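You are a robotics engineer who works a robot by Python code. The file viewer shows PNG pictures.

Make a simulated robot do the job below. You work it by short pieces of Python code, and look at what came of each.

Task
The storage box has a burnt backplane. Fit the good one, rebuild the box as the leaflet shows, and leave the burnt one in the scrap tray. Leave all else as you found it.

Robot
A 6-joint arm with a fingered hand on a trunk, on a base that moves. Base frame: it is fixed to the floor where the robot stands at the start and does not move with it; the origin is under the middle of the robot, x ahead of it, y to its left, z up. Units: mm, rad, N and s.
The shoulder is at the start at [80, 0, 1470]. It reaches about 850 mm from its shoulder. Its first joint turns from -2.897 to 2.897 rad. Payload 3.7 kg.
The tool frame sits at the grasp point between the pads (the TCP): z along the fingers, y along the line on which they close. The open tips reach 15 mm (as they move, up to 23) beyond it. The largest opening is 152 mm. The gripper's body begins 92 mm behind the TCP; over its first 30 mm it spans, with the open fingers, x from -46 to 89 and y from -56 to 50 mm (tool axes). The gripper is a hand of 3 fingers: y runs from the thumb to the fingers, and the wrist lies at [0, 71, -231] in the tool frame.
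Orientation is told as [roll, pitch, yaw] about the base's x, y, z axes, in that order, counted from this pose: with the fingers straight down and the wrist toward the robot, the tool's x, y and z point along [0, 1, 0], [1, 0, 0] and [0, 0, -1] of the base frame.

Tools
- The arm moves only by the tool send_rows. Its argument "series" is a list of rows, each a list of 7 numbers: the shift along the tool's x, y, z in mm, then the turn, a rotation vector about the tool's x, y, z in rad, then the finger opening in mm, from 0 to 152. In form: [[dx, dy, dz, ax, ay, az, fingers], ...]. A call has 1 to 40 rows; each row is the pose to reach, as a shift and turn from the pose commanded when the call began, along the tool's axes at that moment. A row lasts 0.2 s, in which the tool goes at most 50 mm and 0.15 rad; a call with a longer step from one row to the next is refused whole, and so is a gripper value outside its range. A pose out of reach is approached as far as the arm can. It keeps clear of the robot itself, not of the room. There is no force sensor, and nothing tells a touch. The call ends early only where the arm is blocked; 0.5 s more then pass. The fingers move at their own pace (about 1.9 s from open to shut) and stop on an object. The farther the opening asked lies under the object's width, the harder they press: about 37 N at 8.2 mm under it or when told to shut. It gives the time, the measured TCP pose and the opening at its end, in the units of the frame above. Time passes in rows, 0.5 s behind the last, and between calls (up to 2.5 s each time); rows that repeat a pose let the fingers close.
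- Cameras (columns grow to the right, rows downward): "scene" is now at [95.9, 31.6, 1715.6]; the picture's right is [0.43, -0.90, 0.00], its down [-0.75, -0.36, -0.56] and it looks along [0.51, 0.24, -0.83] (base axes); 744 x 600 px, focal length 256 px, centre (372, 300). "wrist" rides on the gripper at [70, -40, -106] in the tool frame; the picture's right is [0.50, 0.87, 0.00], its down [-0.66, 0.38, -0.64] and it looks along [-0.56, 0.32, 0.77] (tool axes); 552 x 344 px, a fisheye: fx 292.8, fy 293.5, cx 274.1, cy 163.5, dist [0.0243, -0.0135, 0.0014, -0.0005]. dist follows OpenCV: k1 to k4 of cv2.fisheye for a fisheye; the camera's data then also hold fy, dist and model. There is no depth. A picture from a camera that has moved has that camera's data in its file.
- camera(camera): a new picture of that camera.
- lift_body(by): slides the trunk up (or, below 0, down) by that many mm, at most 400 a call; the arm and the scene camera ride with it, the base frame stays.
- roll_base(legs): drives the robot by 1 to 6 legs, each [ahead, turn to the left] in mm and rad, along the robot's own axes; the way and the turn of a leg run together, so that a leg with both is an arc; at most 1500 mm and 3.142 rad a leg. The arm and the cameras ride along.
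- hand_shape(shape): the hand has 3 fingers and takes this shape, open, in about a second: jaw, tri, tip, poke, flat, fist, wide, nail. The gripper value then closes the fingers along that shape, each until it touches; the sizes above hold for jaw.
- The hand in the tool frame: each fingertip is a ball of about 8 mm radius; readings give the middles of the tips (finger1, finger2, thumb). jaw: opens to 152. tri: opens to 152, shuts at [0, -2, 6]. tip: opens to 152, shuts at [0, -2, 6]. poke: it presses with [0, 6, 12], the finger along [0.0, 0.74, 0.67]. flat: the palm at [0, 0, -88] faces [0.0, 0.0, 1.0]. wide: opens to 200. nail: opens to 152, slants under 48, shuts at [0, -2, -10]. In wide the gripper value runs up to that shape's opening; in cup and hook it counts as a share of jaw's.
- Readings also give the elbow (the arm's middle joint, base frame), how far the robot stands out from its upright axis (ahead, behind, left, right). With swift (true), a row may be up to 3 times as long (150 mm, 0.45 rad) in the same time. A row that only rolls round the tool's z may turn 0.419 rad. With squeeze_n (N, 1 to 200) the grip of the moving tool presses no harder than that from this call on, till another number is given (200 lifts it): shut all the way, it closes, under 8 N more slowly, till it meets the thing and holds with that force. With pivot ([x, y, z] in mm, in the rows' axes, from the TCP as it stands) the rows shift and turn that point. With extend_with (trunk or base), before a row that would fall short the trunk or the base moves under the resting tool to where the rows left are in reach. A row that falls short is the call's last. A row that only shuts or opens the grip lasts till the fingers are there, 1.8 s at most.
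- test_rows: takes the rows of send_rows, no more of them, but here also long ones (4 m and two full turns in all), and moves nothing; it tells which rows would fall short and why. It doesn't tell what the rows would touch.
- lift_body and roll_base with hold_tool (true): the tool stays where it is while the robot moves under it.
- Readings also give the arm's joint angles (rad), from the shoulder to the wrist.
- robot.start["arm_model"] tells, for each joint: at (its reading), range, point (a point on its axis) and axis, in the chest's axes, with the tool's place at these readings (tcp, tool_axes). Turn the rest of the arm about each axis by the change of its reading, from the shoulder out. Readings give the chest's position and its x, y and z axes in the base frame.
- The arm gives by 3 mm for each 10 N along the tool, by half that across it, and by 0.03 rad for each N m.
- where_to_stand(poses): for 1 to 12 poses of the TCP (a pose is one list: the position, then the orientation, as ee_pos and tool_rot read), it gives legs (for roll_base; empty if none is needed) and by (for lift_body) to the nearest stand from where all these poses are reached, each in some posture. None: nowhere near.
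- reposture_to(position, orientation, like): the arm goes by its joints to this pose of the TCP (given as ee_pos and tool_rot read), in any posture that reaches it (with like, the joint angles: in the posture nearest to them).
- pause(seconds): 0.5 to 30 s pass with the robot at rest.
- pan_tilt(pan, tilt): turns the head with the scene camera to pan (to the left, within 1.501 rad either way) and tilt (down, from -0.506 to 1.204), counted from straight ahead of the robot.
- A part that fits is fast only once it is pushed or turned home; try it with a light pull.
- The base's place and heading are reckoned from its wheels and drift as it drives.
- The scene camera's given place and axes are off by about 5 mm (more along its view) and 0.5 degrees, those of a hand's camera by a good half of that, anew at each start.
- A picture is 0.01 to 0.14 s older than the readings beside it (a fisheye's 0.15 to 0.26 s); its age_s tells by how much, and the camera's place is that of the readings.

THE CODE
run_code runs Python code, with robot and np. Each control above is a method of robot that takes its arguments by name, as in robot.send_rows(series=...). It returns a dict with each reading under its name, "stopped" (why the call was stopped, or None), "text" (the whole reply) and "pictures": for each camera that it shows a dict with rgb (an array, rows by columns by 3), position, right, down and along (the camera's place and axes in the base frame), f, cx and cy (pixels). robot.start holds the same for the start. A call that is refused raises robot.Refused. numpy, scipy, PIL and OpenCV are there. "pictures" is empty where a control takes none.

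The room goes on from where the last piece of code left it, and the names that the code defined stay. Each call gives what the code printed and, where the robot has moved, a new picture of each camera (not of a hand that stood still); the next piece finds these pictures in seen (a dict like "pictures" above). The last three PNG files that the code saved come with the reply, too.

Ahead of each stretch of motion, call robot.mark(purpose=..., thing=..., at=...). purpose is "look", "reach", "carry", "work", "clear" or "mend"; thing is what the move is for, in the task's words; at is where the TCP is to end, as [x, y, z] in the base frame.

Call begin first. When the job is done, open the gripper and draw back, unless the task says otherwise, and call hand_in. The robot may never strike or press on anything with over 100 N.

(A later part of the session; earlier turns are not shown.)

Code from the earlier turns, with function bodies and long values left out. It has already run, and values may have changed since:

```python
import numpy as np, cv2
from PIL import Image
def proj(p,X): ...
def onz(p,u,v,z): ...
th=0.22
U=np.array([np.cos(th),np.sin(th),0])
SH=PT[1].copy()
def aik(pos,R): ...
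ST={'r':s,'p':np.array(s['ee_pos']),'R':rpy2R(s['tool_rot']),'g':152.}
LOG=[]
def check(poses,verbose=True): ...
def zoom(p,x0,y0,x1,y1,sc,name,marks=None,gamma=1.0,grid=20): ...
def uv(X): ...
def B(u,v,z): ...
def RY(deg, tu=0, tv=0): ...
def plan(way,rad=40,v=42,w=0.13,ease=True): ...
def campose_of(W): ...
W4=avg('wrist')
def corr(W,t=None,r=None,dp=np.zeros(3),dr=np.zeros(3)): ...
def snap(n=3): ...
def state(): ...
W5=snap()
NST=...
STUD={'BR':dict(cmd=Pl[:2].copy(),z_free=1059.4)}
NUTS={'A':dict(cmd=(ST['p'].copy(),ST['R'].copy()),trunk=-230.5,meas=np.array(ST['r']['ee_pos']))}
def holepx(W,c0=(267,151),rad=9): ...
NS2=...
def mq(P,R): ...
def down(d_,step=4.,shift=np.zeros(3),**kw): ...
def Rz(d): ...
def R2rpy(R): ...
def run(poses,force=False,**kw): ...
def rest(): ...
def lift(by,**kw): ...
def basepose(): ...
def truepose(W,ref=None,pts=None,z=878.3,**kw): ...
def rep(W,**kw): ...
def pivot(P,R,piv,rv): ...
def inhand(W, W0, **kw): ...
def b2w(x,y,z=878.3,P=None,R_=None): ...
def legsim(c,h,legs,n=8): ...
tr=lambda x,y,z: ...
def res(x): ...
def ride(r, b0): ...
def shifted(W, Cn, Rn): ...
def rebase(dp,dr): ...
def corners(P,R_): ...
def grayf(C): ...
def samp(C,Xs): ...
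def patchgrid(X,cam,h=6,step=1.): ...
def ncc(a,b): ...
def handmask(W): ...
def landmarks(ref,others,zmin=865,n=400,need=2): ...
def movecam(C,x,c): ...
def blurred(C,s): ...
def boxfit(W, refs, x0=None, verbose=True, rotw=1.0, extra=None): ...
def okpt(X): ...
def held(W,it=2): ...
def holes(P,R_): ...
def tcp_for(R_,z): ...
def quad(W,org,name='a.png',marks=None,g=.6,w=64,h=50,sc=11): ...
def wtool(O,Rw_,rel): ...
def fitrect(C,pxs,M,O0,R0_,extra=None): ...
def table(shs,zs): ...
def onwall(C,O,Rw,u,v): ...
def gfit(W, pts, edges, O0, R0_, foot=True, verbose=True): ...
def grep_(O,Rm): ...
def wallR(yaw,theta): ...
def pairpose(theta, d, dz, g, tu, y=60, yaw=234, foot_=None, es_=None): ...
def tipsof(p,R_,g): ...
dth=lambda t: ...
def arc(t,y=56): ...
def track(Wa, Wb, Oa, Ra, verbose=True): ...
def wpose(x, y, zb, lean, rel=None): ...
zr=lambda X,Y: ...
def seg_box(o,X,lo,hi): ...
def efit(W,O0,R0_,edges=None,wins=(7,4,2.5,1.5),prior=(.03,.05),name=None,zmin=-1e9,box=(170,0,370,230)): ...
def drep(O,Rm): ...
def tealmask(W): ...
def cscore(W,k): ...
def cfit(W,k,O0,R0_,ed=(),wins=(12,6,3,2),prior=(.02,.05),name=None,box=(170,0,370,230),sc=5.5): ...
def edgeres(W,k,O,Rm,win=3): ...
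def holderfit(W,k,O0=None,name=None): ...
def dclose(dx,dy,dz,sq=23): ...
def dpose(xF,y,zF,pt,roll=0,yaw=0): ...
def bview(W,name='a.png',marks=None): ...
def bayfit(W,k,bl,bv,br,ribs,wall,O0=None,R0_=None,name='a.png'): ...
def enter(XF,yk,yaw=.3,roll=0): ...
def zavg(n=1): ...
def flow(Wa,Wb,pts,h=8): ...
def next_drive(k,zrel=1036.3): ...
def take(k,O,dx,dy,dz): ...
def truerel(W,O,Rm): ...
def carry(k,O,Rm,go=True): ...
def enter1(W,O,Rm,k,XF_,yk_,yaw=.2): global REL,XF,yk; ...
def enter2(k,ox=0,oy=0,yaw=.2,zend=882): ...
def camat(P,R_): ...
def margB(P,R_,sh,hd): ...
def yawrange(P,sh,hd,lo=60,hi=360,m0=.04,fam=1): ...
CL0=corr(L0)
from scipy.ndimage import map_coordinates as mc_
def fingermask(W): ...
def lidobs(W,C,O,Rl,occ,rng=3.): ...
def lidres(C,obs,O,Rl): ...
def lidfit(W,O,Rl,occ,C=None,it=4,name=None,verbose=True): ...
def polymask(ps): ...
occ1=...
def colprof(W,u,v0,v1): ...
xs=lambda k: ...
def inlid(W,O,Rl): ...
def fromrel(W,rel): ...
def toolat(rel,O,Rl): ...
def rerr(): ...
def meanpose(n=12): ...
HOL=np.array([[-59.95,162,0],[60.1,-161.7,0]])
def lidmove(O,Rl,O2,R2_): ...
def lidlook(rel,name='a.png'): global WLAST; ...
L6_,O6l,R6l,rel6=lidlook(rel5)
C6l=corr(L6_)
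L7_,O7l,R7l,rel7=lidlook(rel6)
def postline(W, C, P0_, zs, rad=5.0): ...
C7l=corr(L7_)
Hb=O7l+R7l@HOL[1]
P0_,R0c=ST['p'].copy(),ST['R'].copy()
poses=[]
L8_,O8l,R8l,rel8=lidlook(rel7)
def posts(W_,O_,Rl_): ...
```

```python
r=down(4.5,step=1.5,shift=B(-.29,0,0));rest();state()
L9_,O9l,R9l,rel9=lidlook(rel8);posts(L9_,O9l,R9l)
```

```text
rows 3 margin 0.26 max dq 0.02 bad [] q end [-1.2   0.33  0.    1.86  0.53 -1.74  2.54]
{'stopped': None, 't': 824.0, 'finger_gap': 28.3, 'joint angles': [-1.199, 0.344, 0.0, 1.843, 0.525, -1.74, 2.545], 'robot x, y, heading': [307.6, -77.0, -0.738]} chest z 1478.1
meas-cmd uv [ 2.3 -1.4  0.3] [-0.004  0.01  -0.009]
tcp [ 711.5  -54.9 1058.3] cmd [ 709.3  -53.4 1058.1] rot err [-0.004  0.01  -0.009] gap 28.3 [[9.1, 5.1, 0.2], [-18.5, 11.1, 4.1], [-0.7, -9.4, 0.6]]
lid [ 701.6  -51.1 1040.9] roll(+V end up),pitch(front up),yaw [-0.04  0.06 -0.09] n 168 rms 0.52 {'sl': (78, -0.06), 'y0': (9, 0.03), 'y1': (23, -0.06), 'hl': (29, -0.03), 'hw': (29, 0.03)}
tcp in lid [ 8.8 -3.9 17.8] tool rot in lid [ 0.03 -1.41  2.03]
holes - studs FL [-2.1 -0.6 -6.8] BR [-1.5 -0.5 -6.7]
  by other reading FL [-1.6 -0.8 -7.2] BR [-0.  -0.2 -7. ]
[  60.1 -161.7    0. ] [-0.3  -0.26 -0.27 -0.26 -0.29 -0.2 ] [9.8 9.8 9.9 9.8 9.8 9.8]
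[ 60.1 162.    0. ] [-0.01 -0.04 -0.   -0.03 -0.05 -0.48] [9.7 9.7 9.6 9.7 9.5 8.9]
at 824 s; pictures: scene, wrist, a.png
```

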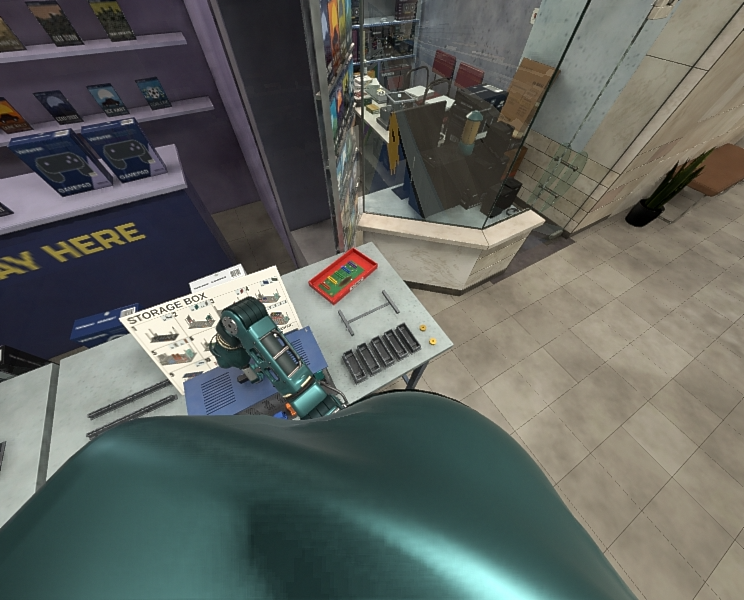

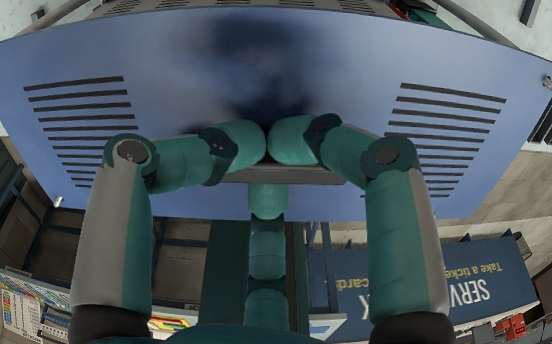

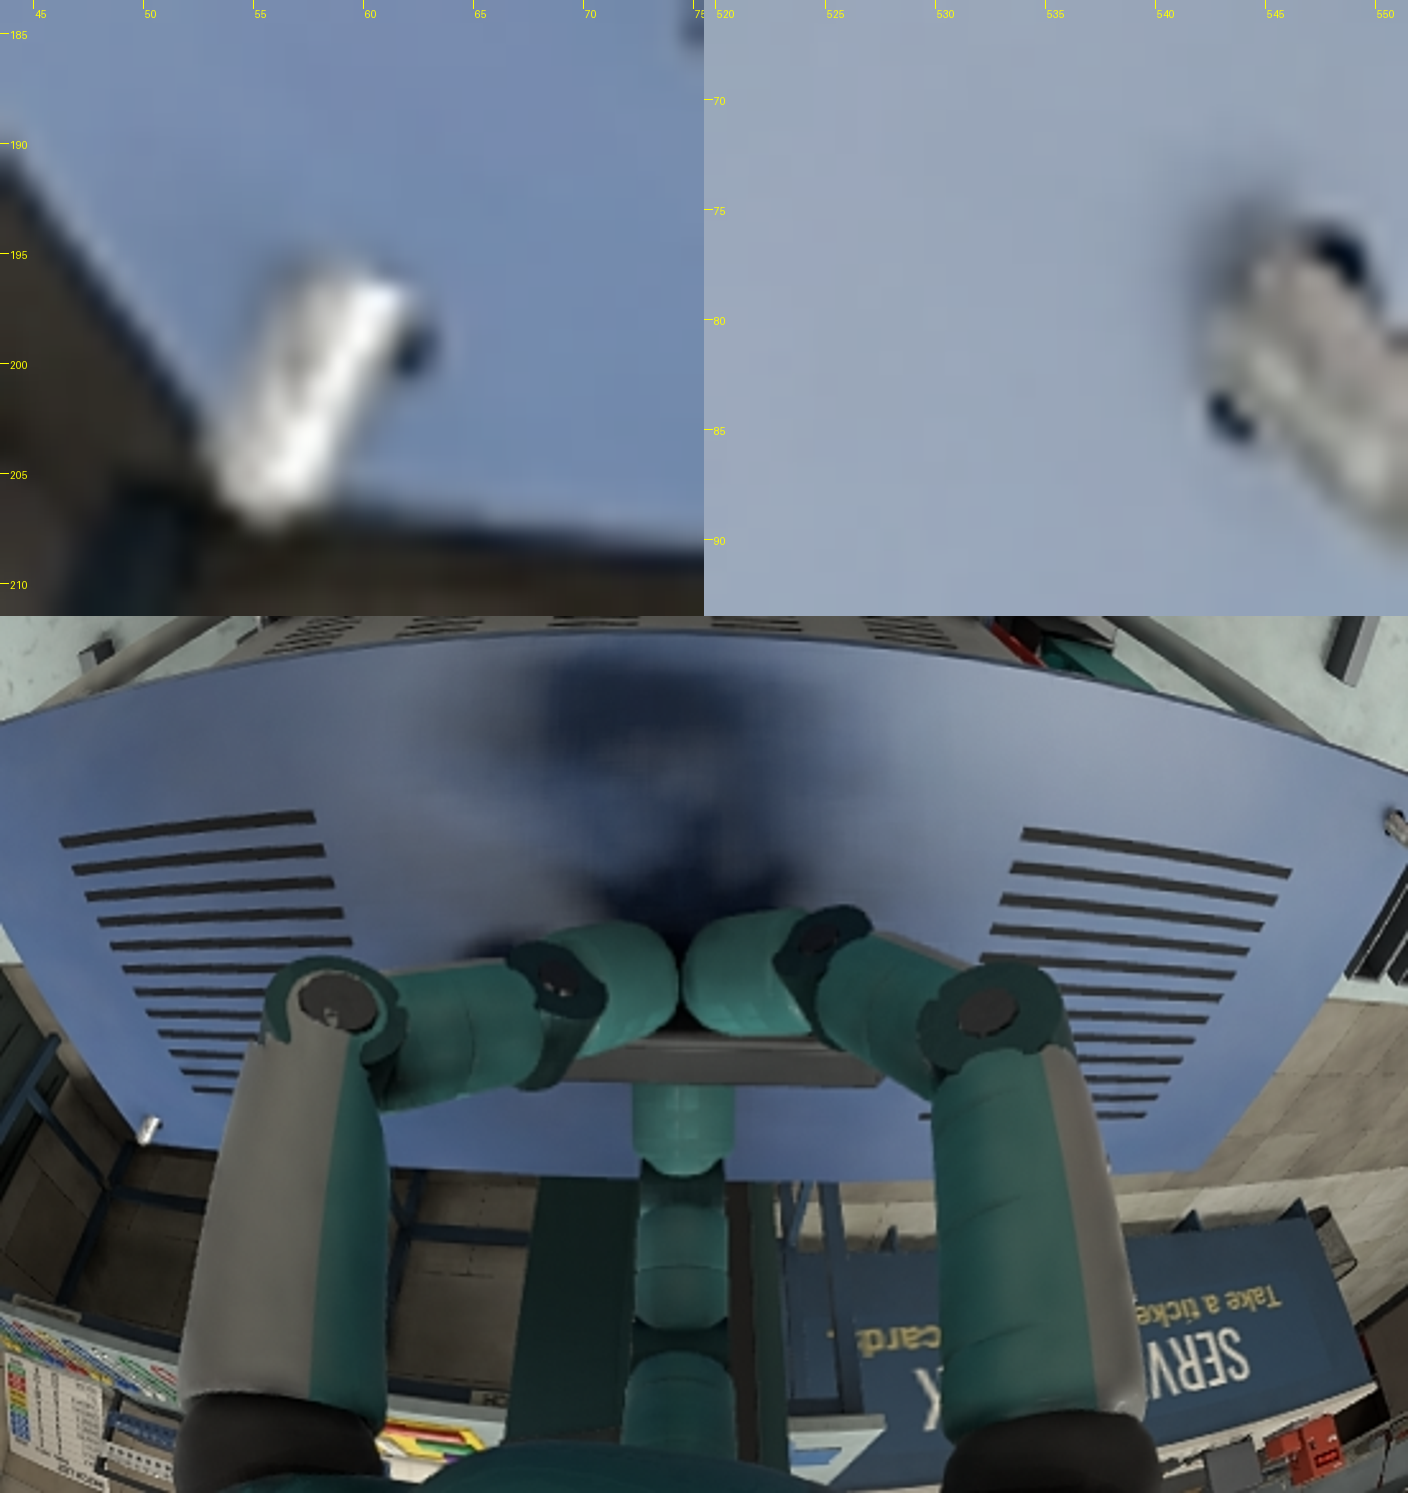

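```python
ims=[]
for n in ['W5','W7','W9','W12','W13','W14','W18','W20']:
    w=globals()[n];ims.append(w['rgb']);p,R_=campose_of(w)
    print(n,uv(p),np.degrees(np.array(R2rpy(R_))-[0,0,th]).round(1),w.get('tips'))
Image.fromarray(np.vstack([np.hstack(ims[i:i+2]) for i in (0,2,4,6)])).save('a.png')
print(NST,STUD,NUTS,NS2)
for r in LOG[:45]:
    print(r['t'],uv(np.array(r['ee_pos'])),round(np.degrees(r['tool_rot'][2]-th)%360),r['finger_gap'],r['joint angles'],r['fingertips'])
```

```text
W5 [ 760.3 -211.1 1057.4] [ 0.1  0.4 72.2] [[25.2, 14.9, 5.3], [-26.7, 15.1, 5.9], [-0.4, -28.9, 6.0]]
W7 [ 758.7 -211.3 1059. ] [  0.2   0.2 148.2] [[16.1, 8.5, 5.8], [-15.0, 10.0, 5.9], [-0.4, -16.5, 6.0]]
W9 [ 759.  -210.9 1060.6] [  0.7  -0.1 151.5] [[16.6, 8.0, 3.7], [-14.3, 9.5, 5.2], [-0.4, -17.1, 5.4]]
W12 [ 758.6 -209.6 1063.9] [  0.2   0.2 151.3] [[15.3, 8.7, 5.3], [-16.1, 8.6, 4.1], [0.1, -17.7, 5.1]]
W13 [ 759.2 -211.4 1089.1] [  0.5  -0.2 148. ] [[15.3, 8.7, 5.3], [-15.7, 8.9, 4.6], [0.1, -17.7, 5.1]]
W14 [ 657.7 -599.6  903.3] [ 0.2  0.3 98. ] [[15.3, 8.7, 5.3], [-15.7, 8.9, 4.6], [0.1, -17.7, 5.1]]
W18 [ 639.8  113.3 1056.5] [  0.4  -0.1 133. ] [[14.5, 9.1, 4.0], [-14.8, 8.9, 5.3], [1.0, -16.9, 3.8]]
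W20 [ 640.5  114.2 1094.9] [   0.2    0.1 -180.2] [[16.7, 8.9, 4.9], [-15.7, 9.3, 4.4], [-0.4, -18.4, 5.3]]
18 {'BR': {'cmd': array([788.599, -39.654]), 'z_free': 1059.4}, 'FL': {'cmd': array([600.492, 249.924]), 'z_free': 1059.7}} {'A': {'cmd': (array([ 772.628, -443.523,  874.588]), array([[-0.936, -0.353, -0.001],
       [-0.353,  0.936, -0.006],
       [ 0.003, -0.005, -1.   ]])), 'trunk': -230.5, 'meas': array([ 772.2, -441.9,  874. ])}, 'B': {'cmd': (array([ 709.645, -456.128,  874.6  ]), array([[-0.948, -0.319,  0.   ],
       [-0.319,  0.948,  0.   ],
       [ 0.   ,  0.   , -1.   ]])), 'meas': array([ 708.3, -455. ,  874.5]), 'chest': 1315.1}} 25
4.8 [ 510.2  -56.9 1187.6] 102 151.9 [-0.658, 0.375, 0.0, 1.801, -1.627, -1.679, -2.089] [[72.8, 42.8, 5.9], [-72.6, 41.6, 5.7], [0.2, -84.0, 5.6]]
8.8 [ 822.3    6.7 1104. ] 121 151.9 [-0.637, 0.759, 0.0, 1.126, -1.073, -1.689, -1.967] [[72.8, 42.8, 5.9], [-72.6, 41.6, 5.7], [0.2, -84.0, 5.6]]
10.8 [ 761.4 -211.4 1104.5] 88 72.9 [-0.065, 0.667, 0.0, 1.471, -0.74, -1.92, -2.033] [[37.0, 21.0, 5.6], [-36.6, 21.2, 6.2], [0.6, -46.4, 5.8]]
13.0 [ 759.1 -210.7 1057. ] 72 41.4 [-0.07, 0.677, 0.0, 1.264, -0.759, -1.95, -1.703] [[24.0, 14.0, 5.7], [-26.7, 15.1, 5.9], [-0.4, -28.9, 6.0]]
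15.2 [ 760.  -211.2 1058.1] 72 20.6 [-0.072, 0.679, 0.0, 1.262, -0.761, -1.95, -1.705] [[16.1, 8.5, 5.8], [-15.0, 10.0, 5.9], [-0.3, -18.0, 6.1]]
18.0 [ 759.7 -211.2 1058.4] 148 19.6 [0.033, 0.463, 0.0, 1.67, -0.194, -1.456, -2.892] [[16.1, 8.5, 5.8], [-15.0, 10.0, 5.9], [-0.4, -16.5, 6.0]]
24.0 [ 759.6 -211.9 1058.8] 152 23.3 [0.04, 0.461, 0.0, 1.672, -0.154, -1.449, -2.948] [[16.1, 8.5, 5.8], [-15.5, 8.6, 4.7], [-0.4, -17.1, 5.4]]
55.7 [ 760.6 -211.  1059.6] 152 19.1 [0.038, 0.463, 0.0, 1.674, -0.157, -1.457, -2.946] [[17.1, 11.1, 6.5], [-13.6, 8.0, 6.4], [-0.6, -17.4, 6.0]]
98.4 [ 759.9 -211.4 1089.6] 148 24.2 [0.031, 0.508, 0.0, 1.716, -0.199, -1.553, -2.906] [[15.3, 8.7, 5.3], [-15.7, 8.9, 4.6], [0.1, -17.7, 5.1]]
101.8 [ 656.2 -599.4 1104. ] 98 24.8 [0.689, 1.11, 0.0, 0.536, -0.38, -1.045, -2.534] [[15.3, 8.7, 5.3], [-15.7, 8.9, 4.6], [0.1, -17.7, 5.1]]
109.1 [ 657.2 -599.7  874. ] 98 37.2 [0.689, 1.11, 0.0, 0.527, -0.384, -1.035, -2.531] [[20.5, 11.8, 4.9], [-20.5, 11.0, 4.9], [-0.4, -25.0, 5.3]]
116.4 [ 644.8  111.7 1088.2] 160 43.3 [-0.834, 0.314, 0.0, 2.012, -0.578, -1.834, -2.478] [[26.2, 15.3, 6.5], [-26.1, 14.8, 5.6], [-0.4, -29.7, 6.0]]
118.5 [ 640.8  113.  1057.7] 133 37.5 [-0.871, 0.337, 0.0, 1.838, -0.763, -1.962, -2.054] [[24.1, 14.0, 6.3], [-23.4, 14.1, 6.3], [0.2, -26.5, 6.0]]
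119.9 [ 640.6  113.5 1056.7] 133 23.2 [-0.871, 0.335, 0.0, 1.834, -0.761, -1.962, -2.054] [[14.5, 9.1, 4.0], [-14.8, 8.9, 5.3], [1.0, -16.9, 3.8]]
122.4 [ 641.3  114.1 1057.5] 195 23.2 [-0.737, 0.195, 0.0, 2.054, -0.154, -1.571, -2.951] [[14.5, 9.1, 4.0], [-14.8, 8.9, 5.3], [1.0, -16.9, 3.8]]
231.4 [ 640.8  113.4 1094.3] 180 23.9 [-0.794, 0.274, 0.0, 2.101, -0.365, -1.749, -2.752] [[16.7, 8.9, 4.9], [-15.7, 9.3, 4.4], [-0.4, -18.4, 5.3]]
236.1 [ 592.5 -600.3 1039.6] 96 24.3 [0.78, 0.89, 0.0, 0.73, -0.347, -1.007, -2.583] [[14.9, 8.7, 5.4], [-15.5, 9.5, 4.6], [-0.4, -18.4, 5.3]]
241.1 [ 591.3 -598.9  873.9] 96 37.4 [0.778, 0.887, 0.0, 0.735, -0.347, -1.009, -2.585] [[19.5, 11.0, 4.5], [-18.2, 11.2, 4.3], [-0.5, -22.8, 4.0]]
246.8 [ 703.8  -47.  1090.9] 121 43.6 [-0.426, 0.401, 0.0, 1.883, -0.7, -1.923, -2.283] [[26.8, 15.1, 6.8], [-27.2, 15.9, 7.1], [-0.1, -31.2, 6.0]]
248.1 [ 704.7  -48.8 1059.4] 120 42.6 [-0.426, 0.356, 0.0, 1.815, -0.682, -1.843, -2.19] [[26.8, 15.1, 6.8], [-26.1, 15.0, 6.9], [-0.5, -29.5, 5.8]]
250.1 [ 705.9  -48.2 1057.9] 120 16.7 [-0.426, 0.358, 0.0, 1.813, -0.682, -1.84, -2.19] [[17.2, 9.8, 5.6], [-12.3, 7.1, 3.8], [0.8, -14.4, 6.2]]
252.3 [ 705.3  -48.9 1070.8] 120 16.6 [-0.424, 0.374, 0.0, 1.841, -0.691, -1.876, -2.218] [[19.7, 10.6, 8.1], [-7.4, 4.7, 1.5], [-0.1, -5.0, 1.4]]
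254.6 [ 703.5  -48.5 1096.1] 120 16.6 [-0.424, 0.412, 0.0, 1.888, -0.71, -1.939, -2.278] [[19.7, 10.6, 8.1], [-7.4, 4.7, 1.5], [-0.1, -5.0, 1.4]]
258.4 [ 820.4 -435.1 1098.3] 120 16.6 [0.33, 1.096, 0.0, 0.518, -0.367, -1.009, -2.553] [[19.7, 10.6, 8.1], [-6.7, 4.1, 1.3], [-0.1, -5.0, 1.4]]
264.2 [ 820.9 -434.3  894.7] 120 47.3 [0.33, 1.105, 0.0, 0.508, -0.37, -1.004, -2.552] [[27.4, 16.3, 5.7], [-22.9, 12.6, 4.0], [0.1, -28.1, 4.0]]
276.0 [ 711.1 -104.1 1087.9] 210 45.3 [-0.019, 0.351, 0.0, 1.951, 0.449, -1.728, 2.618] [[26.6, 15.7, 5.9], [-26.6, 16.1, 6.2], [0.0, -31.4, 6.2]]
277.8 [ 703.7 -105.1 1036.6] 210 35.8 [-0.017, 0.257, 0.0, 1.868, 0.44, -1.564, 2.543] [[23.1, 13.4, 6.8], [-22.8, 12.7, 5.9], [-0.1, -26.7, 7.0]]
279.4 [ 705.5 -101.  1036.3] 210 15.4 [-0.023, 0.257, 0.0, 1.868, 0.44, -1.56, 2.541] [[18.2, 11.1, 8.0], [-8.5, 5.4, 2.5], [-0.5, -17.0, 6.0]]
280.8 [ 705.4 -100.7 1036.2] 210 15.2 [-0.035, 0.253, 0.0, 1.873, 0.422, -1.559, 2.55] [[18.2, 11.1, 8.0], [-7.9, 4.8, 1.8], [0.0, -8.1, 3.6]]
283.2 [ 704.9 -101.2 1044.6] 209 14.8 [-0.115, 0.223, 0.0, 1.958, 0.276, -1.55, 2.55] [[17.7, 11.1, 8.2], [-6.9, 4.6, 1.6], [-0.2, -5.4, 0.7]]
286.2 [ 705.1 -100.5 1168.4] 209 14.9 [-0.113, 0.466, 0.0, 2.159, 0.302, -1.972, 2.676] [[17.7, 11.1, 8.2], [-6.9, 4.6, 1.6], [-0.2, -5.4, 0.7]]
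291.2 [ 654.5 -518.8 1085.7] 209 15.0 [0.759, 0.836, 0.0, 1.03, 0.621, -1.644, 1.702] [[17.4, 9.6, 7.8], [-6.9, 4.6, 1.6], [-0.2, -5.4, 0.7]]
293.7 [ 656.6 -517.3 1057.8] 209 14.9 [0.742, 0.822, 0.0, 0.958, 0.586, -1.566, 1.66] [[17.4, 9.6, 7.8], [-6.9, 4.6, 1.6], [-0.2, -5.4, 0.7]]
295.4 [ 652.9 -518.7 1043.6] 209 14.9 [0.749, 0.815, 0.0, 0.915, 0.588, -1.529, 1.627] [[17.4, 9.6, 7.8], [-6.9, 4.6, 1.6], [-0.2, -5.4, 0.7]]
297.5 [ 651.2 -519.  1023.3] 209 14.9 [0.749, 0.813, 0.0, 0.845, 0.59, -1.468, 1.587] [[17.4, 9.6, 7.8], [-6.9, 4.6, 1.6], [-0.2, -5.4, 0.7]]
299.7 [ 653.5 -519.4 1018.1] 209 14.9 [0.75, 0.817, 0.0, 0.815, 0.593, -1.449, 1.573] [[17.4, 9.6, 7.8], [-6.9, 4.6, 1.6], [-0.2, -5.4, 0.7]]
300.7 [ 652.7 -518.6 1016.9] 209 15.0 [0.747, 0.826, 0.0, 0.792, 0.59, -1.433, 1.566] [[17.4, 9.6, 7.8], [-5.5, 3.9, 0.8], [-0.2, -5.4, 0.7]]
302.7 [ 653.9 -521.3 1020.8] 209 43.5 [0.747, 0.834, 0.0, 0.784, 0.585, -1.431, 1.564] [[24.3, 14.0, 6.4], [-25.8, 15.1, 5.0], [-0.1, -31.6, 7.0]]
306.9 [ 704.6  -62.7 1033.5] 210 36.6 [-0.131, 0.243, 0.0, 1.887, 0.377, -1.531, 2.632] [[23.1, 13.4, 5.6], [-21.1, 13.6, 4.9], [-0.3, -26.6, 5.9]]
309.1 [ 706.   -58.5 1034.9] 209 5.0 [-0.243, 0.241, 0.0, 1.901, 0.192, -1.532, 2.651] [[17.8, 11.2, 6.9], [-5.7, 2.6, 4.7], [-0.1, -5.4, 5.3]]
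310.8 [ 706.6  -58.  1047.6] 209 5.3 [-0.257, 0.255, 0.0, 1.936, 0.166, -1.573, 2.66] [[18.5, 9.8, 6.5], [-5.7, 2.6, 4.7], [-0.1, -5.4, 5.3]]
313.6 [ 707.   -60.4 1168.4] 210 5.2 [-0.185, 0.48, 0.0, 2.131, 0.316, -1.969, 2.782] [[18.1, 10.0, 6.1], [-5.7, 2.6, 4.7], [-0.1, -5.4, 5.3]]
318.8 [ 651.9 -465.7 1051.8] 209 5.2 [0.719, 0.726, 0.0, 1.126, 0.646, -1.674, 1.794] [[18.1, 10.0, 6.1], [-4.6, 2.5, 5.2], [-0.1, -5.4, 5.3]]
321.6 [ 651.4 -464.8 1033.3] 209 5.2 [0.719, 0.71, 0.0, 1.086, 0.642, -1.63, 1.759] [[18.1, 10.0, 6.1], [-4.6, 2.5, 5.2], [-0.1, -5.4, 5.3]]
323.3 [ 650.8 -464.5 1022.5] 209 5.2 [0.719, 0.707, 0.0, 1.045, 0.642, -1.59, 1.73] [[18.1, 10.0, 6.1], [-4.6, 2.5, 5.2], [-0.1, -5.4, 5.3]]
at 824 s; pictures: a.png
```

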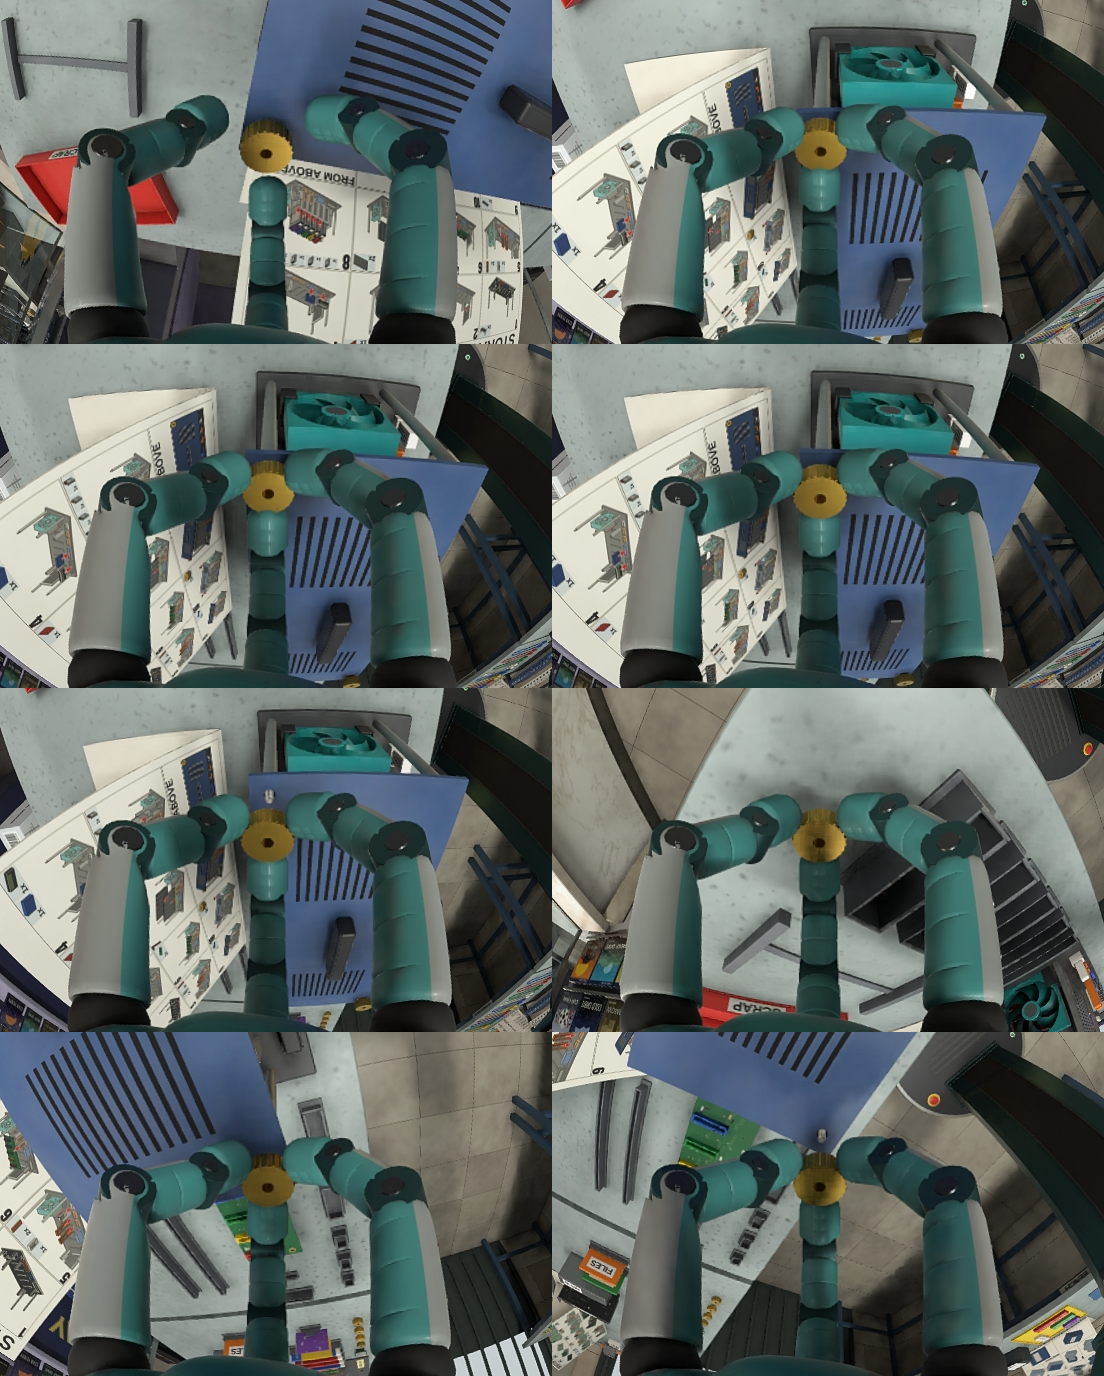

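```python
def runs(P,sh,hd,m0=.03):
    ok=[];
    for y in range(0,360,3):
        Rc=Rz(np.degrees(th)+hd);c=sh-Rc@SH;so=aik(Rc.T@(P-c),Rc.T@RY(y))
        ok.append([(1 if q[6]>0 else -1) for q,m in so if m>m0][:1])
    out=[];s=None
    for i,o in enumerate(ok+[[]]):
        k=o[0] if o else 0
        if s is not None and k!=s[1]: out.append((s[0]*3,i*3-3,s[1]));s=None
        if s is None and k: s=(i,k)
    return out
for cz in (1478,1440,1400):
    for rad in (360,400,440,480,520,560,600):
        print(cz,rad,runs(B(rad,0,1057),B(0,0,cz),0.))
```

```text
1478 360 [(111, 168, -1), (192, 249, 1)]
1478 400 [(105, 168, -1), (192, 255, 1)]
1478 440 [(99, 168, -1), (192, 261, 1)]
1478 480 [(87, 168, -1), (192, 273, 1)]
1478 520 [(72, 168, -1), (192, 288, 1)]
1478 560 [(81, 171, -1), (189, 279, 1)]
1478 600 [(114, 171, -1), (189, 246, 1)]
1440 360 [(123, 165, -1), (192, 237, 1)]
1440 400 [(117, 168, -1), (192, 243, 1)]
1440 440 [(108, 168, -1), (192, 252, 1)]
1440 480 [(99, 168, -1), (192, 261, 1)]
1440 520 [(87, 168, -1), (192, 273, 1)]
1440 560 [(72, 168, -1), (192, 288, 1)]
1440 600 [(105, 171, -1), (189, 255, 1)]
1400 360 [(147, 165, -1), (195, 213, 1)]
1400 400 [(132, 165, -1), (195, 228, 1)]
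1400 440 [(120, 165, -1), (195, 240, 1)]
1400 480 [(108, 168, -1), (192, 252, 1)]
1400 520 [(96, 168, -1), (192, 264, 1)]
1400 560 [(63, 168, -1), (192, 297, 1)]
1400 600 [(99, 168, -1), (192, 261, 1)]
at 824 s; pictures: none, as the robot has not moved
```

```python
STB=np.r_[(O9l+R9l@HOL[1])[:2],1049.5];STF=np.r_[(O9l+R9l@HOL[0])[:2],1049.5];print(uv(STB),uv(STF))
for nm,q in (('A',(151,21.5)),('B',(200.5,28.5))): print(nm,uv(onz(CL0,*q,874+4)))
P0_,R0c=ST['p'].copy(),ST['R'].copy()
NAp=B(658,-601.5,874)
keep=dict(ST);ST['g']=40.
poses=plan([(P0_+[0,0,36],R0c,40.),(B(735,-330,1090),RY(218),42.),(NAp+[0,0,148+40],RY(210),42.)],rad=[22,120],v=42)
ST.update(keep)
print(check(poses),[(tuple(map(float,uv(p).round())),float(mq(p,R_)[0])) for p,R_,g in poses])
c,h=basepose();hd=np.degrees(h-th)
sh=np.r_[(c+80*np.array([np.cos(h),np.sin(h),0]))[:2],0]
for cz in (1300,1315,1330): print(cz,margB(NAp,RY(210),sh+[0,0,cz],hd),margB(B(595,-601,874),RY(200),sh+[0,0,cz],hd))
```

```text
[ 761.5 -212.9 1049.5] [ 641.9  111.  1049.5]
A [ 657.3 -605.   878. ]
B [ 596.1 -603.1  878. ]
rows 16 margin 0.119 max dq 0.13 bad [] q end [ 0.06  0.7   0.    1.21  0.72 -1.81  1.82]
True [((709.0, -53.0, 1073.0), 0.23), ((711.0, -71.0, 1094.0), 0.15), ((715.0, -112.0, 1093.0), 0.14), ((719.0, -153.0, 1093.0), 0.12), ((722.0, -194.0, 1092.0), 0.12), ((726.0, -236.0, 1091.0), 0.12), ((727.0, -277.0, 1090.0), 0.12), ((725.0, -318.0, 1088.0), 0.12), ((721.0, -359.0, 1086.0), 0.12), ((714.0, -400.0, 1082.0), 0.12), ((704.0, -440.0, 1079.0), 0.12), ((693.0, -479.0, 1075.0), 0.12), ((682.0, -518.0, 1071.0), 0.13), ((670.0, -558.0, 1066.0), 0.16), ((662.0, -588.0, 1063.0), 0.18), ((658.0, -602.0, 1062.0), 0.2)]
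base [ 285.4 -144.6    0. ] heading tf -54.6 shoulder [ 331.7 -209.8    0. ]
1300 (np.float64(0.21885887944013693), array([ 0.062,  0.684,  0.   ,  1.199,  0.718, -1.788,  1.799])) (np.float64(0.1662524038963511), array([ 0.175,  0.547,  0.   ,  1.457,  0.726, -1.841,  1.925]))
1315 (np.float64(0.2564874921501574), array([ 0.062,  0.676,  0.   ,  1.157,  0.712, -1.751,  1.765])) (np.float64(0.2028311354245449), array([ 0.175,  0.534,  0.   ,  1.421,  0.718, -1.804,  1.892]))
1330 (np.float64(0.29586606198272114), array([ 0.062,  0.67 ,  0.   ,  1.111,  0.706, -1.711,  1.731])) (np.float64(0.24055078407282515), array([ 0.175,  0.523,  0.   ,  1.381,  0.711, -1.767,  1.859]))
at 824 s; pictures: none, as the robot has not moved
```

```python
print(margB(NAp,RY(210),sh+[0,0,1378],hd))
robot.mark(purpose='clear',thing='lid',at=list(P0_+[0,0,36]))
r=run([(P0_+[0,0,1.],R0c,40.)])
rest();LREL=snap(4)
O10l,R10l,obs=lidfit(LREL,*fromrel(LREL,rel9),occ1)
robot.mark(purpose='reach',thing='nut',at=list(NAp))
poses=plan([(P0_+[0,0,36],R0c,40.),(B(735,-330,1090),RY(218),42.),(NAp+[0,0,100+42],RY(210),42.)],rad=[22,120],v=42)
r=run(poses)
r=lift(-100);rest();state()
N1=snap(4);CN1=corr(N1)
Image.fromarray(N1['rgb']).resize((1380,860),Image.BICUBIC).save('a.png')
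print(proj(CN1,NAp))
```

```text
(np.float64(0.4371838927232403), array([ 0.062,  0.673,  0.   ,  0.924,  0.698, -1.57 ,  1.612]))
rows 1 margin 0.266 max dq 0.02 bad [] q end [-1.2   0.33  0.    1.86  0.53 -1.74  2.54]
{'stopped': None, 't': 825.2, 'finger_gap': 37.9, 'joint angles': [-1.199, 0.342, 0.0, 1.848, 0.525, -1.744, 2.546], 'robot x, y, heading': [307.6, -77.0, -0.738]} chest z 1477.3
meas-cmd uv [ 1.3 -2.8 -0. ] [-0.002  0.01  -0.011]
lid [ 700.7  -50.9 1040.8] roll(+V end up),pitch(front up),yaw [-0.14 -0.08 -0.12] n 145 rms 0.57 {'sl': (56, -0.04), 'y0': (10, -0.05), 'y1': (18, -0.09), 'hl': (32, 0.01), 'hw': (29, 0.04)}
rows 17 margin 0.118 max dq 0.15 bad [] q end [ 0.06  0.67  0.    1.08  0.7  -1.69  1.72]
{'stopped': None, 't': 830.3, 'finger_gap': 41.7, 'joint angles': [0.056, 0.681, 0.0, 1.07, 0.693, -1.691, 1.719], 'robot x, y, heading': [307.6, -77.0, -0.738]} chest z 1477.9
meas-cmd uv [-1.6 -0.6  0.6] [-0.001  0.013 -0.002]
lift None -101.5 [-738.0, 102.0]
tcp [ 656.  -602.5  915.8] cmd [ 658.  -601.5  916. ] rot err [-0.004  0.013 -0.002] gap 41.7 [[25.3, 13.9, 5.7], [-24.9, 14.1, 5.8], [0.4, -28.4, 5.9]]
[[265.152 109.597]]
at 833 s; pictures: scene, wrist, a.png
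```

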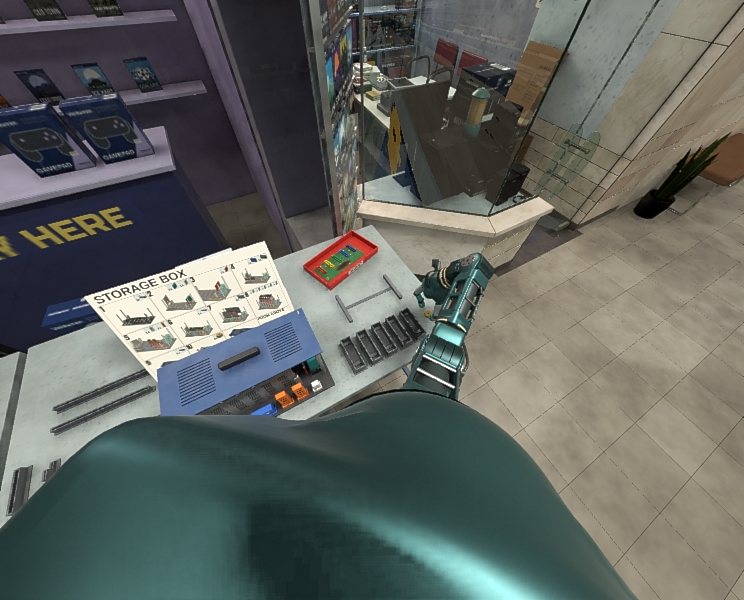

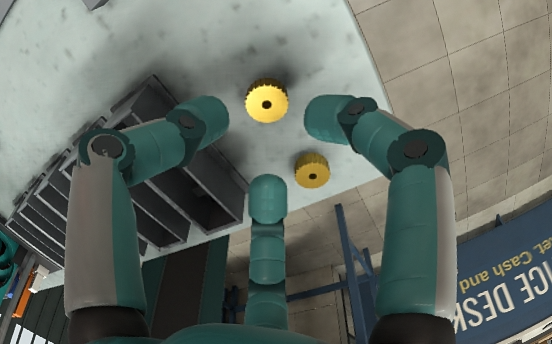

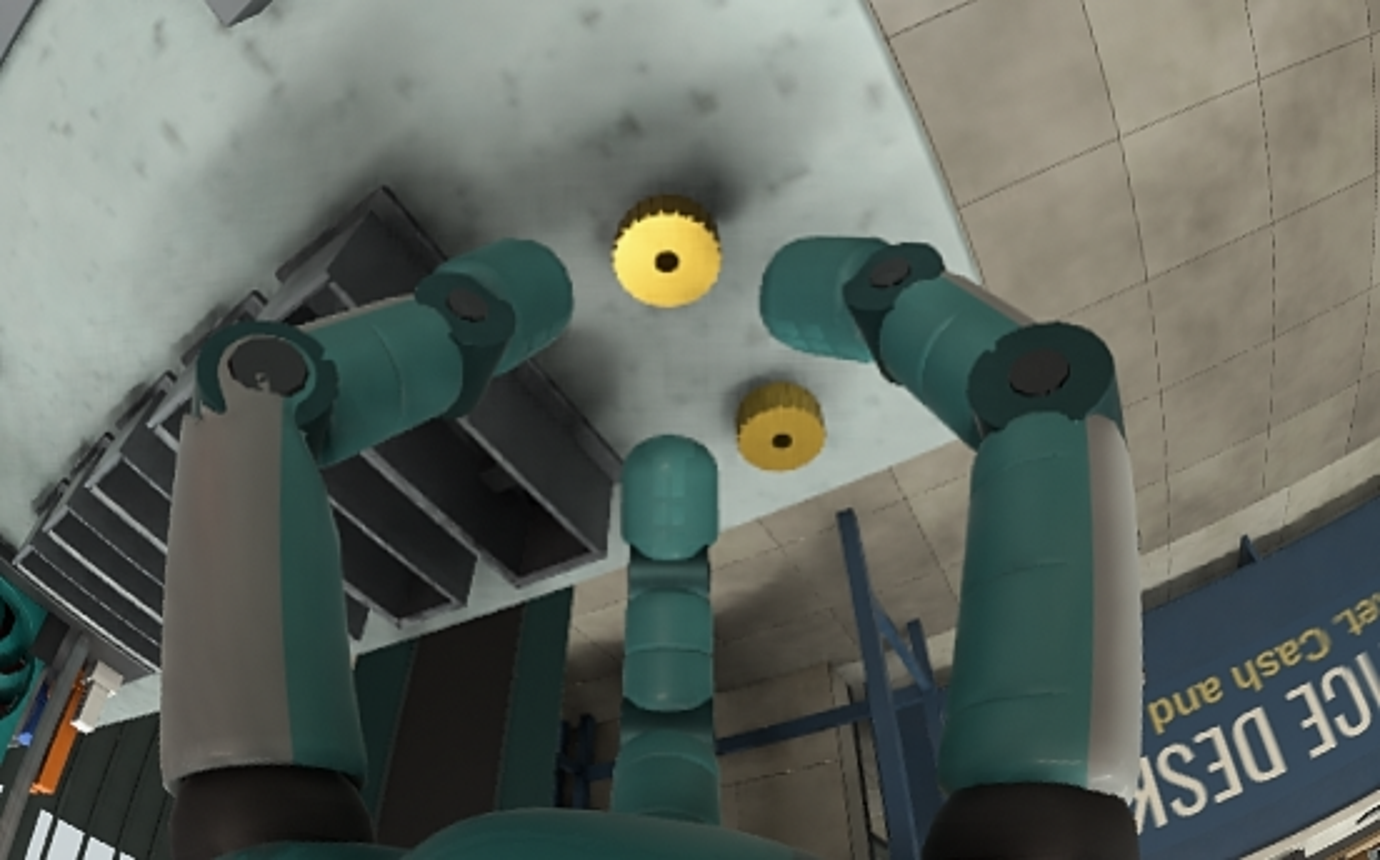

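```python
def nutfit(W,c0,C=None,z=None,rad=7,name=None,angs=np.arange(-100,101,8)):
    C=corr(W) if C is None else C
    hx,hy=holepx(W,c0,rad);g=W['rgb'].astype(float);yl=(g[...,0]-g[...,2])/(g.sum(2)+20)
    P_=onz(C,hx,hy,z);d=np.r_[(P_-C['position'])[:2],0];d/=np.linalg.norm(d);n=np.cross([0,0,1.],d);rs=[];mk=[]
    for a in angs:
        e=d*np.cos(np.radians(a))+n*np.sin(np.radians(a));ts=np.linspace(8.5,15,40);px=proj(C,P_+np.outer(ts,e));q=np.array([mc_(g[...,c_],px.T[::-1],order=1) for c_ in range(3)]).T
        q=q[:,0]-q[:,2];a0,b0=q[:6].mean(),q[-4:].mean()
        if a0-b0<25: continue
        t=ts[0]+np.clip((q-b0)/(a0-b0),0,1).mean()*(ts[-1]-ts[0]);rs.append((a,t));mk.append(proj(C,P_+t*e)[0])
    rs=np.array(rs);A_=np.c_[np.ones(len(rs)),np.cos(np.radians(rs[:,0])),np.sin(np.radians(rs[:,0]))];x=np.linalg.lstsq(A_,rs[:,1],rcond=None)[0]
    if name: zoom(W,int(hx)-40,int(hy)-40,int(hx)+40,int(hy)+35,9,name,marks=mk+[(hx,hy)],gamma=.8,grid=10)
    return (round(hx,2),round(hy,2)),P_,x.round(2),len(rs)
for W_,c0,z in ((N1,(266,104),874),(N1,(312,176),874),(W4,None,None),(W5,(267,152),1056.3)):
    if c0 is None: continue
    px,P_,x,n=nutfit(W_,c0,z=z,rad=6,name='a.png' if c0==(266,104) else 'b.png' if W_ is W5 else None);p,R_=campose_of(W_);print(px,uv(P_),x,n,'in tool',(R_.T@(P_-p)).round(1))
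for n in ['W7','W9','W12','W13','W14','W18','W20']:
    print(n,np.round(holepx(globals()[n]),1))
print(proj(camat(np.zeros(3),RY(0)),[[0,0,z] for z in (2,1,0,-1,-2)]))
```

```text
(np.float64(266.19), np.float64(104.36)) [ 660.6 -603.8  874. ] [12.03 -0.16  0.03] 26 in tool [ 3.8 -3.4 41. ]
(np.float64(312.31), np.float64(175.99)) [ 597.4 -602.4  874. ] [11.93 -0.22 -0.02] 26 in tool [-28.8  50.8  41.7]
(np.float64(265.61), np.float64(153.57)) [ 759.4 -211.8 1056.3] [11.92 -0.13  0.28] 26 in tool [ 0.7 -0.9  1.2]
W7 [268.5 151.2]
W9 [268.1 149.5]
W12 [268.1 154.5]
W13 [267.8 154.4]
W14 [266.9 154.6]
W18 [267.3 155.3]
W20 [267.5 154.5]
[[266.413 159.65 ]
 [266.463 158.262]
 [266.512 156.89 ]
 [266.56  155.534]
 [266.609 154.193]]
at 833 s; pictures: a.png, b.png
```

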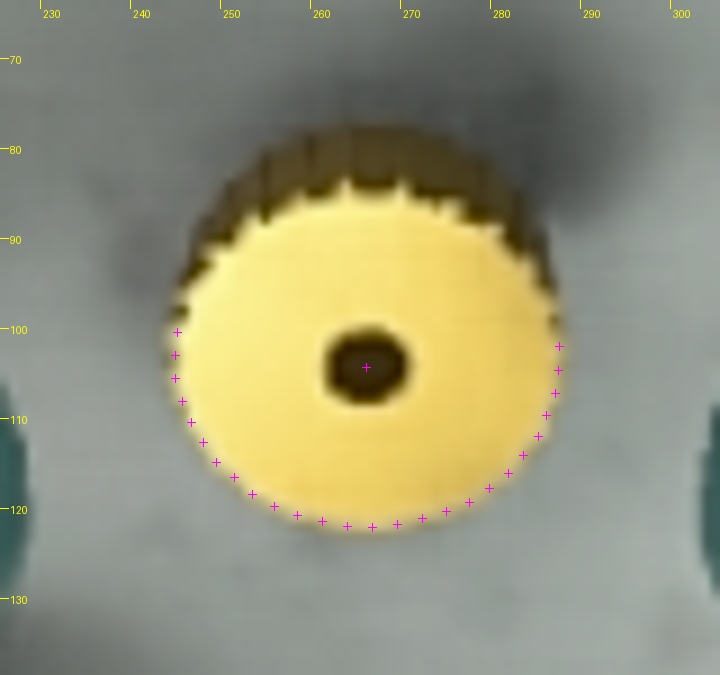

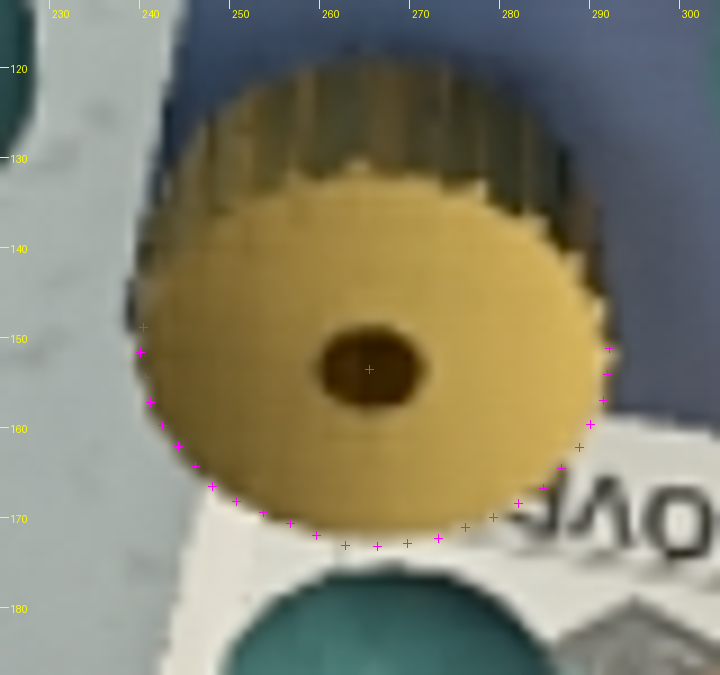

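```python
p,R_=campose_of(N1);pm=(p+np.array(ST['r']['ee_pos']))/2
NAp=B(660.6,-603.8,874);NBp=B(597.4,-602.4,874)
Pg=ST['p']+(NAp+[0,0,1.5]-p)
poses=plan([(Pg+[0,0,16],RY(210),40.),(Pg,RY(210),38.)],rad=8,v=13)
r=run(poses);rest();state()
N2=snap(3);px,P_,x,n=nutfit(N2,(266,152),z=874,rad=9,name='a.png');p,R_=campose_of(N2);print(px,uv(P_),x,n,'in tool',(R_.T@(P_-p)).round(1))
```

```text
rows 6 margin 0.323 max dq 0.05 bad [] q end [ 0.05  0.69  0.    0.9   0.7  -1.56  1.62]
{'stopped': None, 't': 834.1, 'finger_gap': 39.7, 'joint angles': [0.051, 0.705, 0.0, 0.876, 0.688, -1.555, 1.614], 'robot x, y, heading': [307.6, -77.0, -0.738]} chest z 1376.4
meas-cmd uv [-1.5 -1.6  0.4] [-0.003  0.011 -0.   ]
tcp [ 660.5 -604.7  876.9] cmd [ 662.3 -603.1  876.5] rot err [-0.001  0.013 -0.001] gap 39.7 [[23.7, 14.5, 6.2], [-23.2, 13.3, 5.9], [-0.9, -28.0, 6.0]]
(np.float64(266.86), np.float64(155.07)) [ 659.6 -602.9  874. ] [12.02 -0.05 -0.06] 26 in tool [-0.3  0.3  1.9]
at 835 s; pictures: scene, wrist, a.png
```

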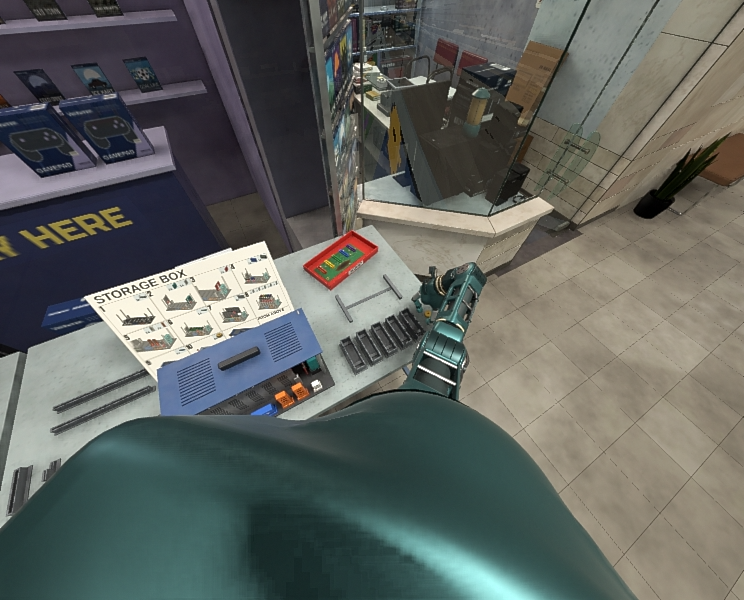

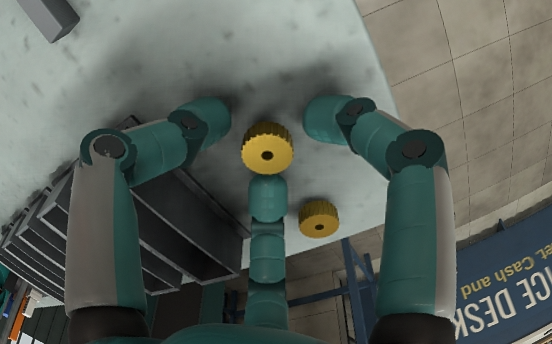

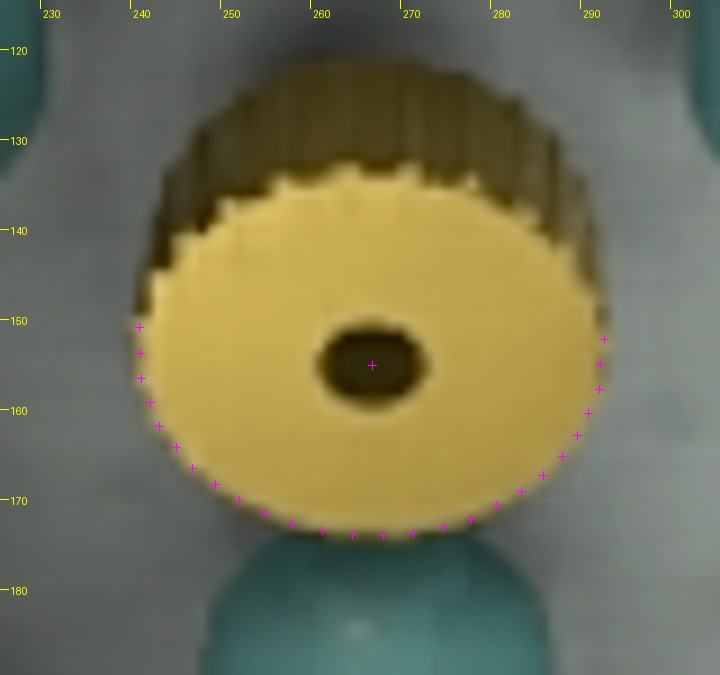

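```python
Pg=ST['p']+[0,0,-.8]
r=run([(Pg,RY(210),38.),(Pg,RY(210),10.),(Pg,RY(210),10.)],squeeze_n=18);rest();state()
N3=snap(3);print(holepx(N3))
robot.mark(purpose='carry',thing='nut',at=list(STB+[0,0,11]))
poses=plan([(Pg+[0,0,70],RY(210),10.)],v=18)
r=run(poses);r=lift(100);rest();state()
N4=snap(3);print(holepx(N4))
zoom(N4,200,90,340,220,7,'a.png',gamma=.8)
```

```text
rows 3 margin 0.447 max dq 0.02 bad [] q end [ 0.05  0.69  0.    0.9   0.7  -1.56  1.61]
{'stopped': None, 't': 835.9, 'finger_gap': 22.2, 'joint angles': [0.051, 0.705, 0.0, 0.873, 0.688, -1.553, 1.613], 'robot x, y, heading': [307.6, -77.0, -0.738]} chest z 1376.4
meas-cmd uv [-0.3 -1.3 -2.2] [-0.001  0.013 -0.001]
tcp [ 662.  -604.4  873.5] cmd [ 662.3 -603.1  875.7] rot err [-0.001  0.013 -0.001] gap 22.2 [[14.9, 9.2, 4.6], [-14.8, 8.3, 5.9], [-0.4, -16.4, 4.8]]
(np.float64(267.31020227254413), np.float64(154.11615762752837))
rows 6 margin 0.247 max dq 0.06 bad [] q end [ 0.05  0.7   0.    1.15  0.71 -1.76  1.78]
{'stopped': None, 't': 838.1, 'finger_gap': 22.2, 'joint angles': [0.051, 0.7, 0.0, 1.152, 0.702, -1.758, 1.791], 'robot x, y, heading': [307.6, -77.0, -0.738]} chest z 1376.4
meas-cmd uv [-0.5 -1.3 -0.8] [-0.003  0.011 -0.007]
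lift None 100.9 [-838.0, 2.0]
tcp [ 662.1 -604.8 1044.3] cmd [ 662.3 -603.1 1045.7] rot err [-0.003  0.011 -0.007] gap 22.2 [[16.6, 9.7, 5.5], [-15.0, 8.4, 4.6], [-0.4, -16.4, 4.8]]
(np.float64(267.43816441069663), np.float64(153.9732585011555))
at 840 s; pictures: scene, wrist, a.png
```

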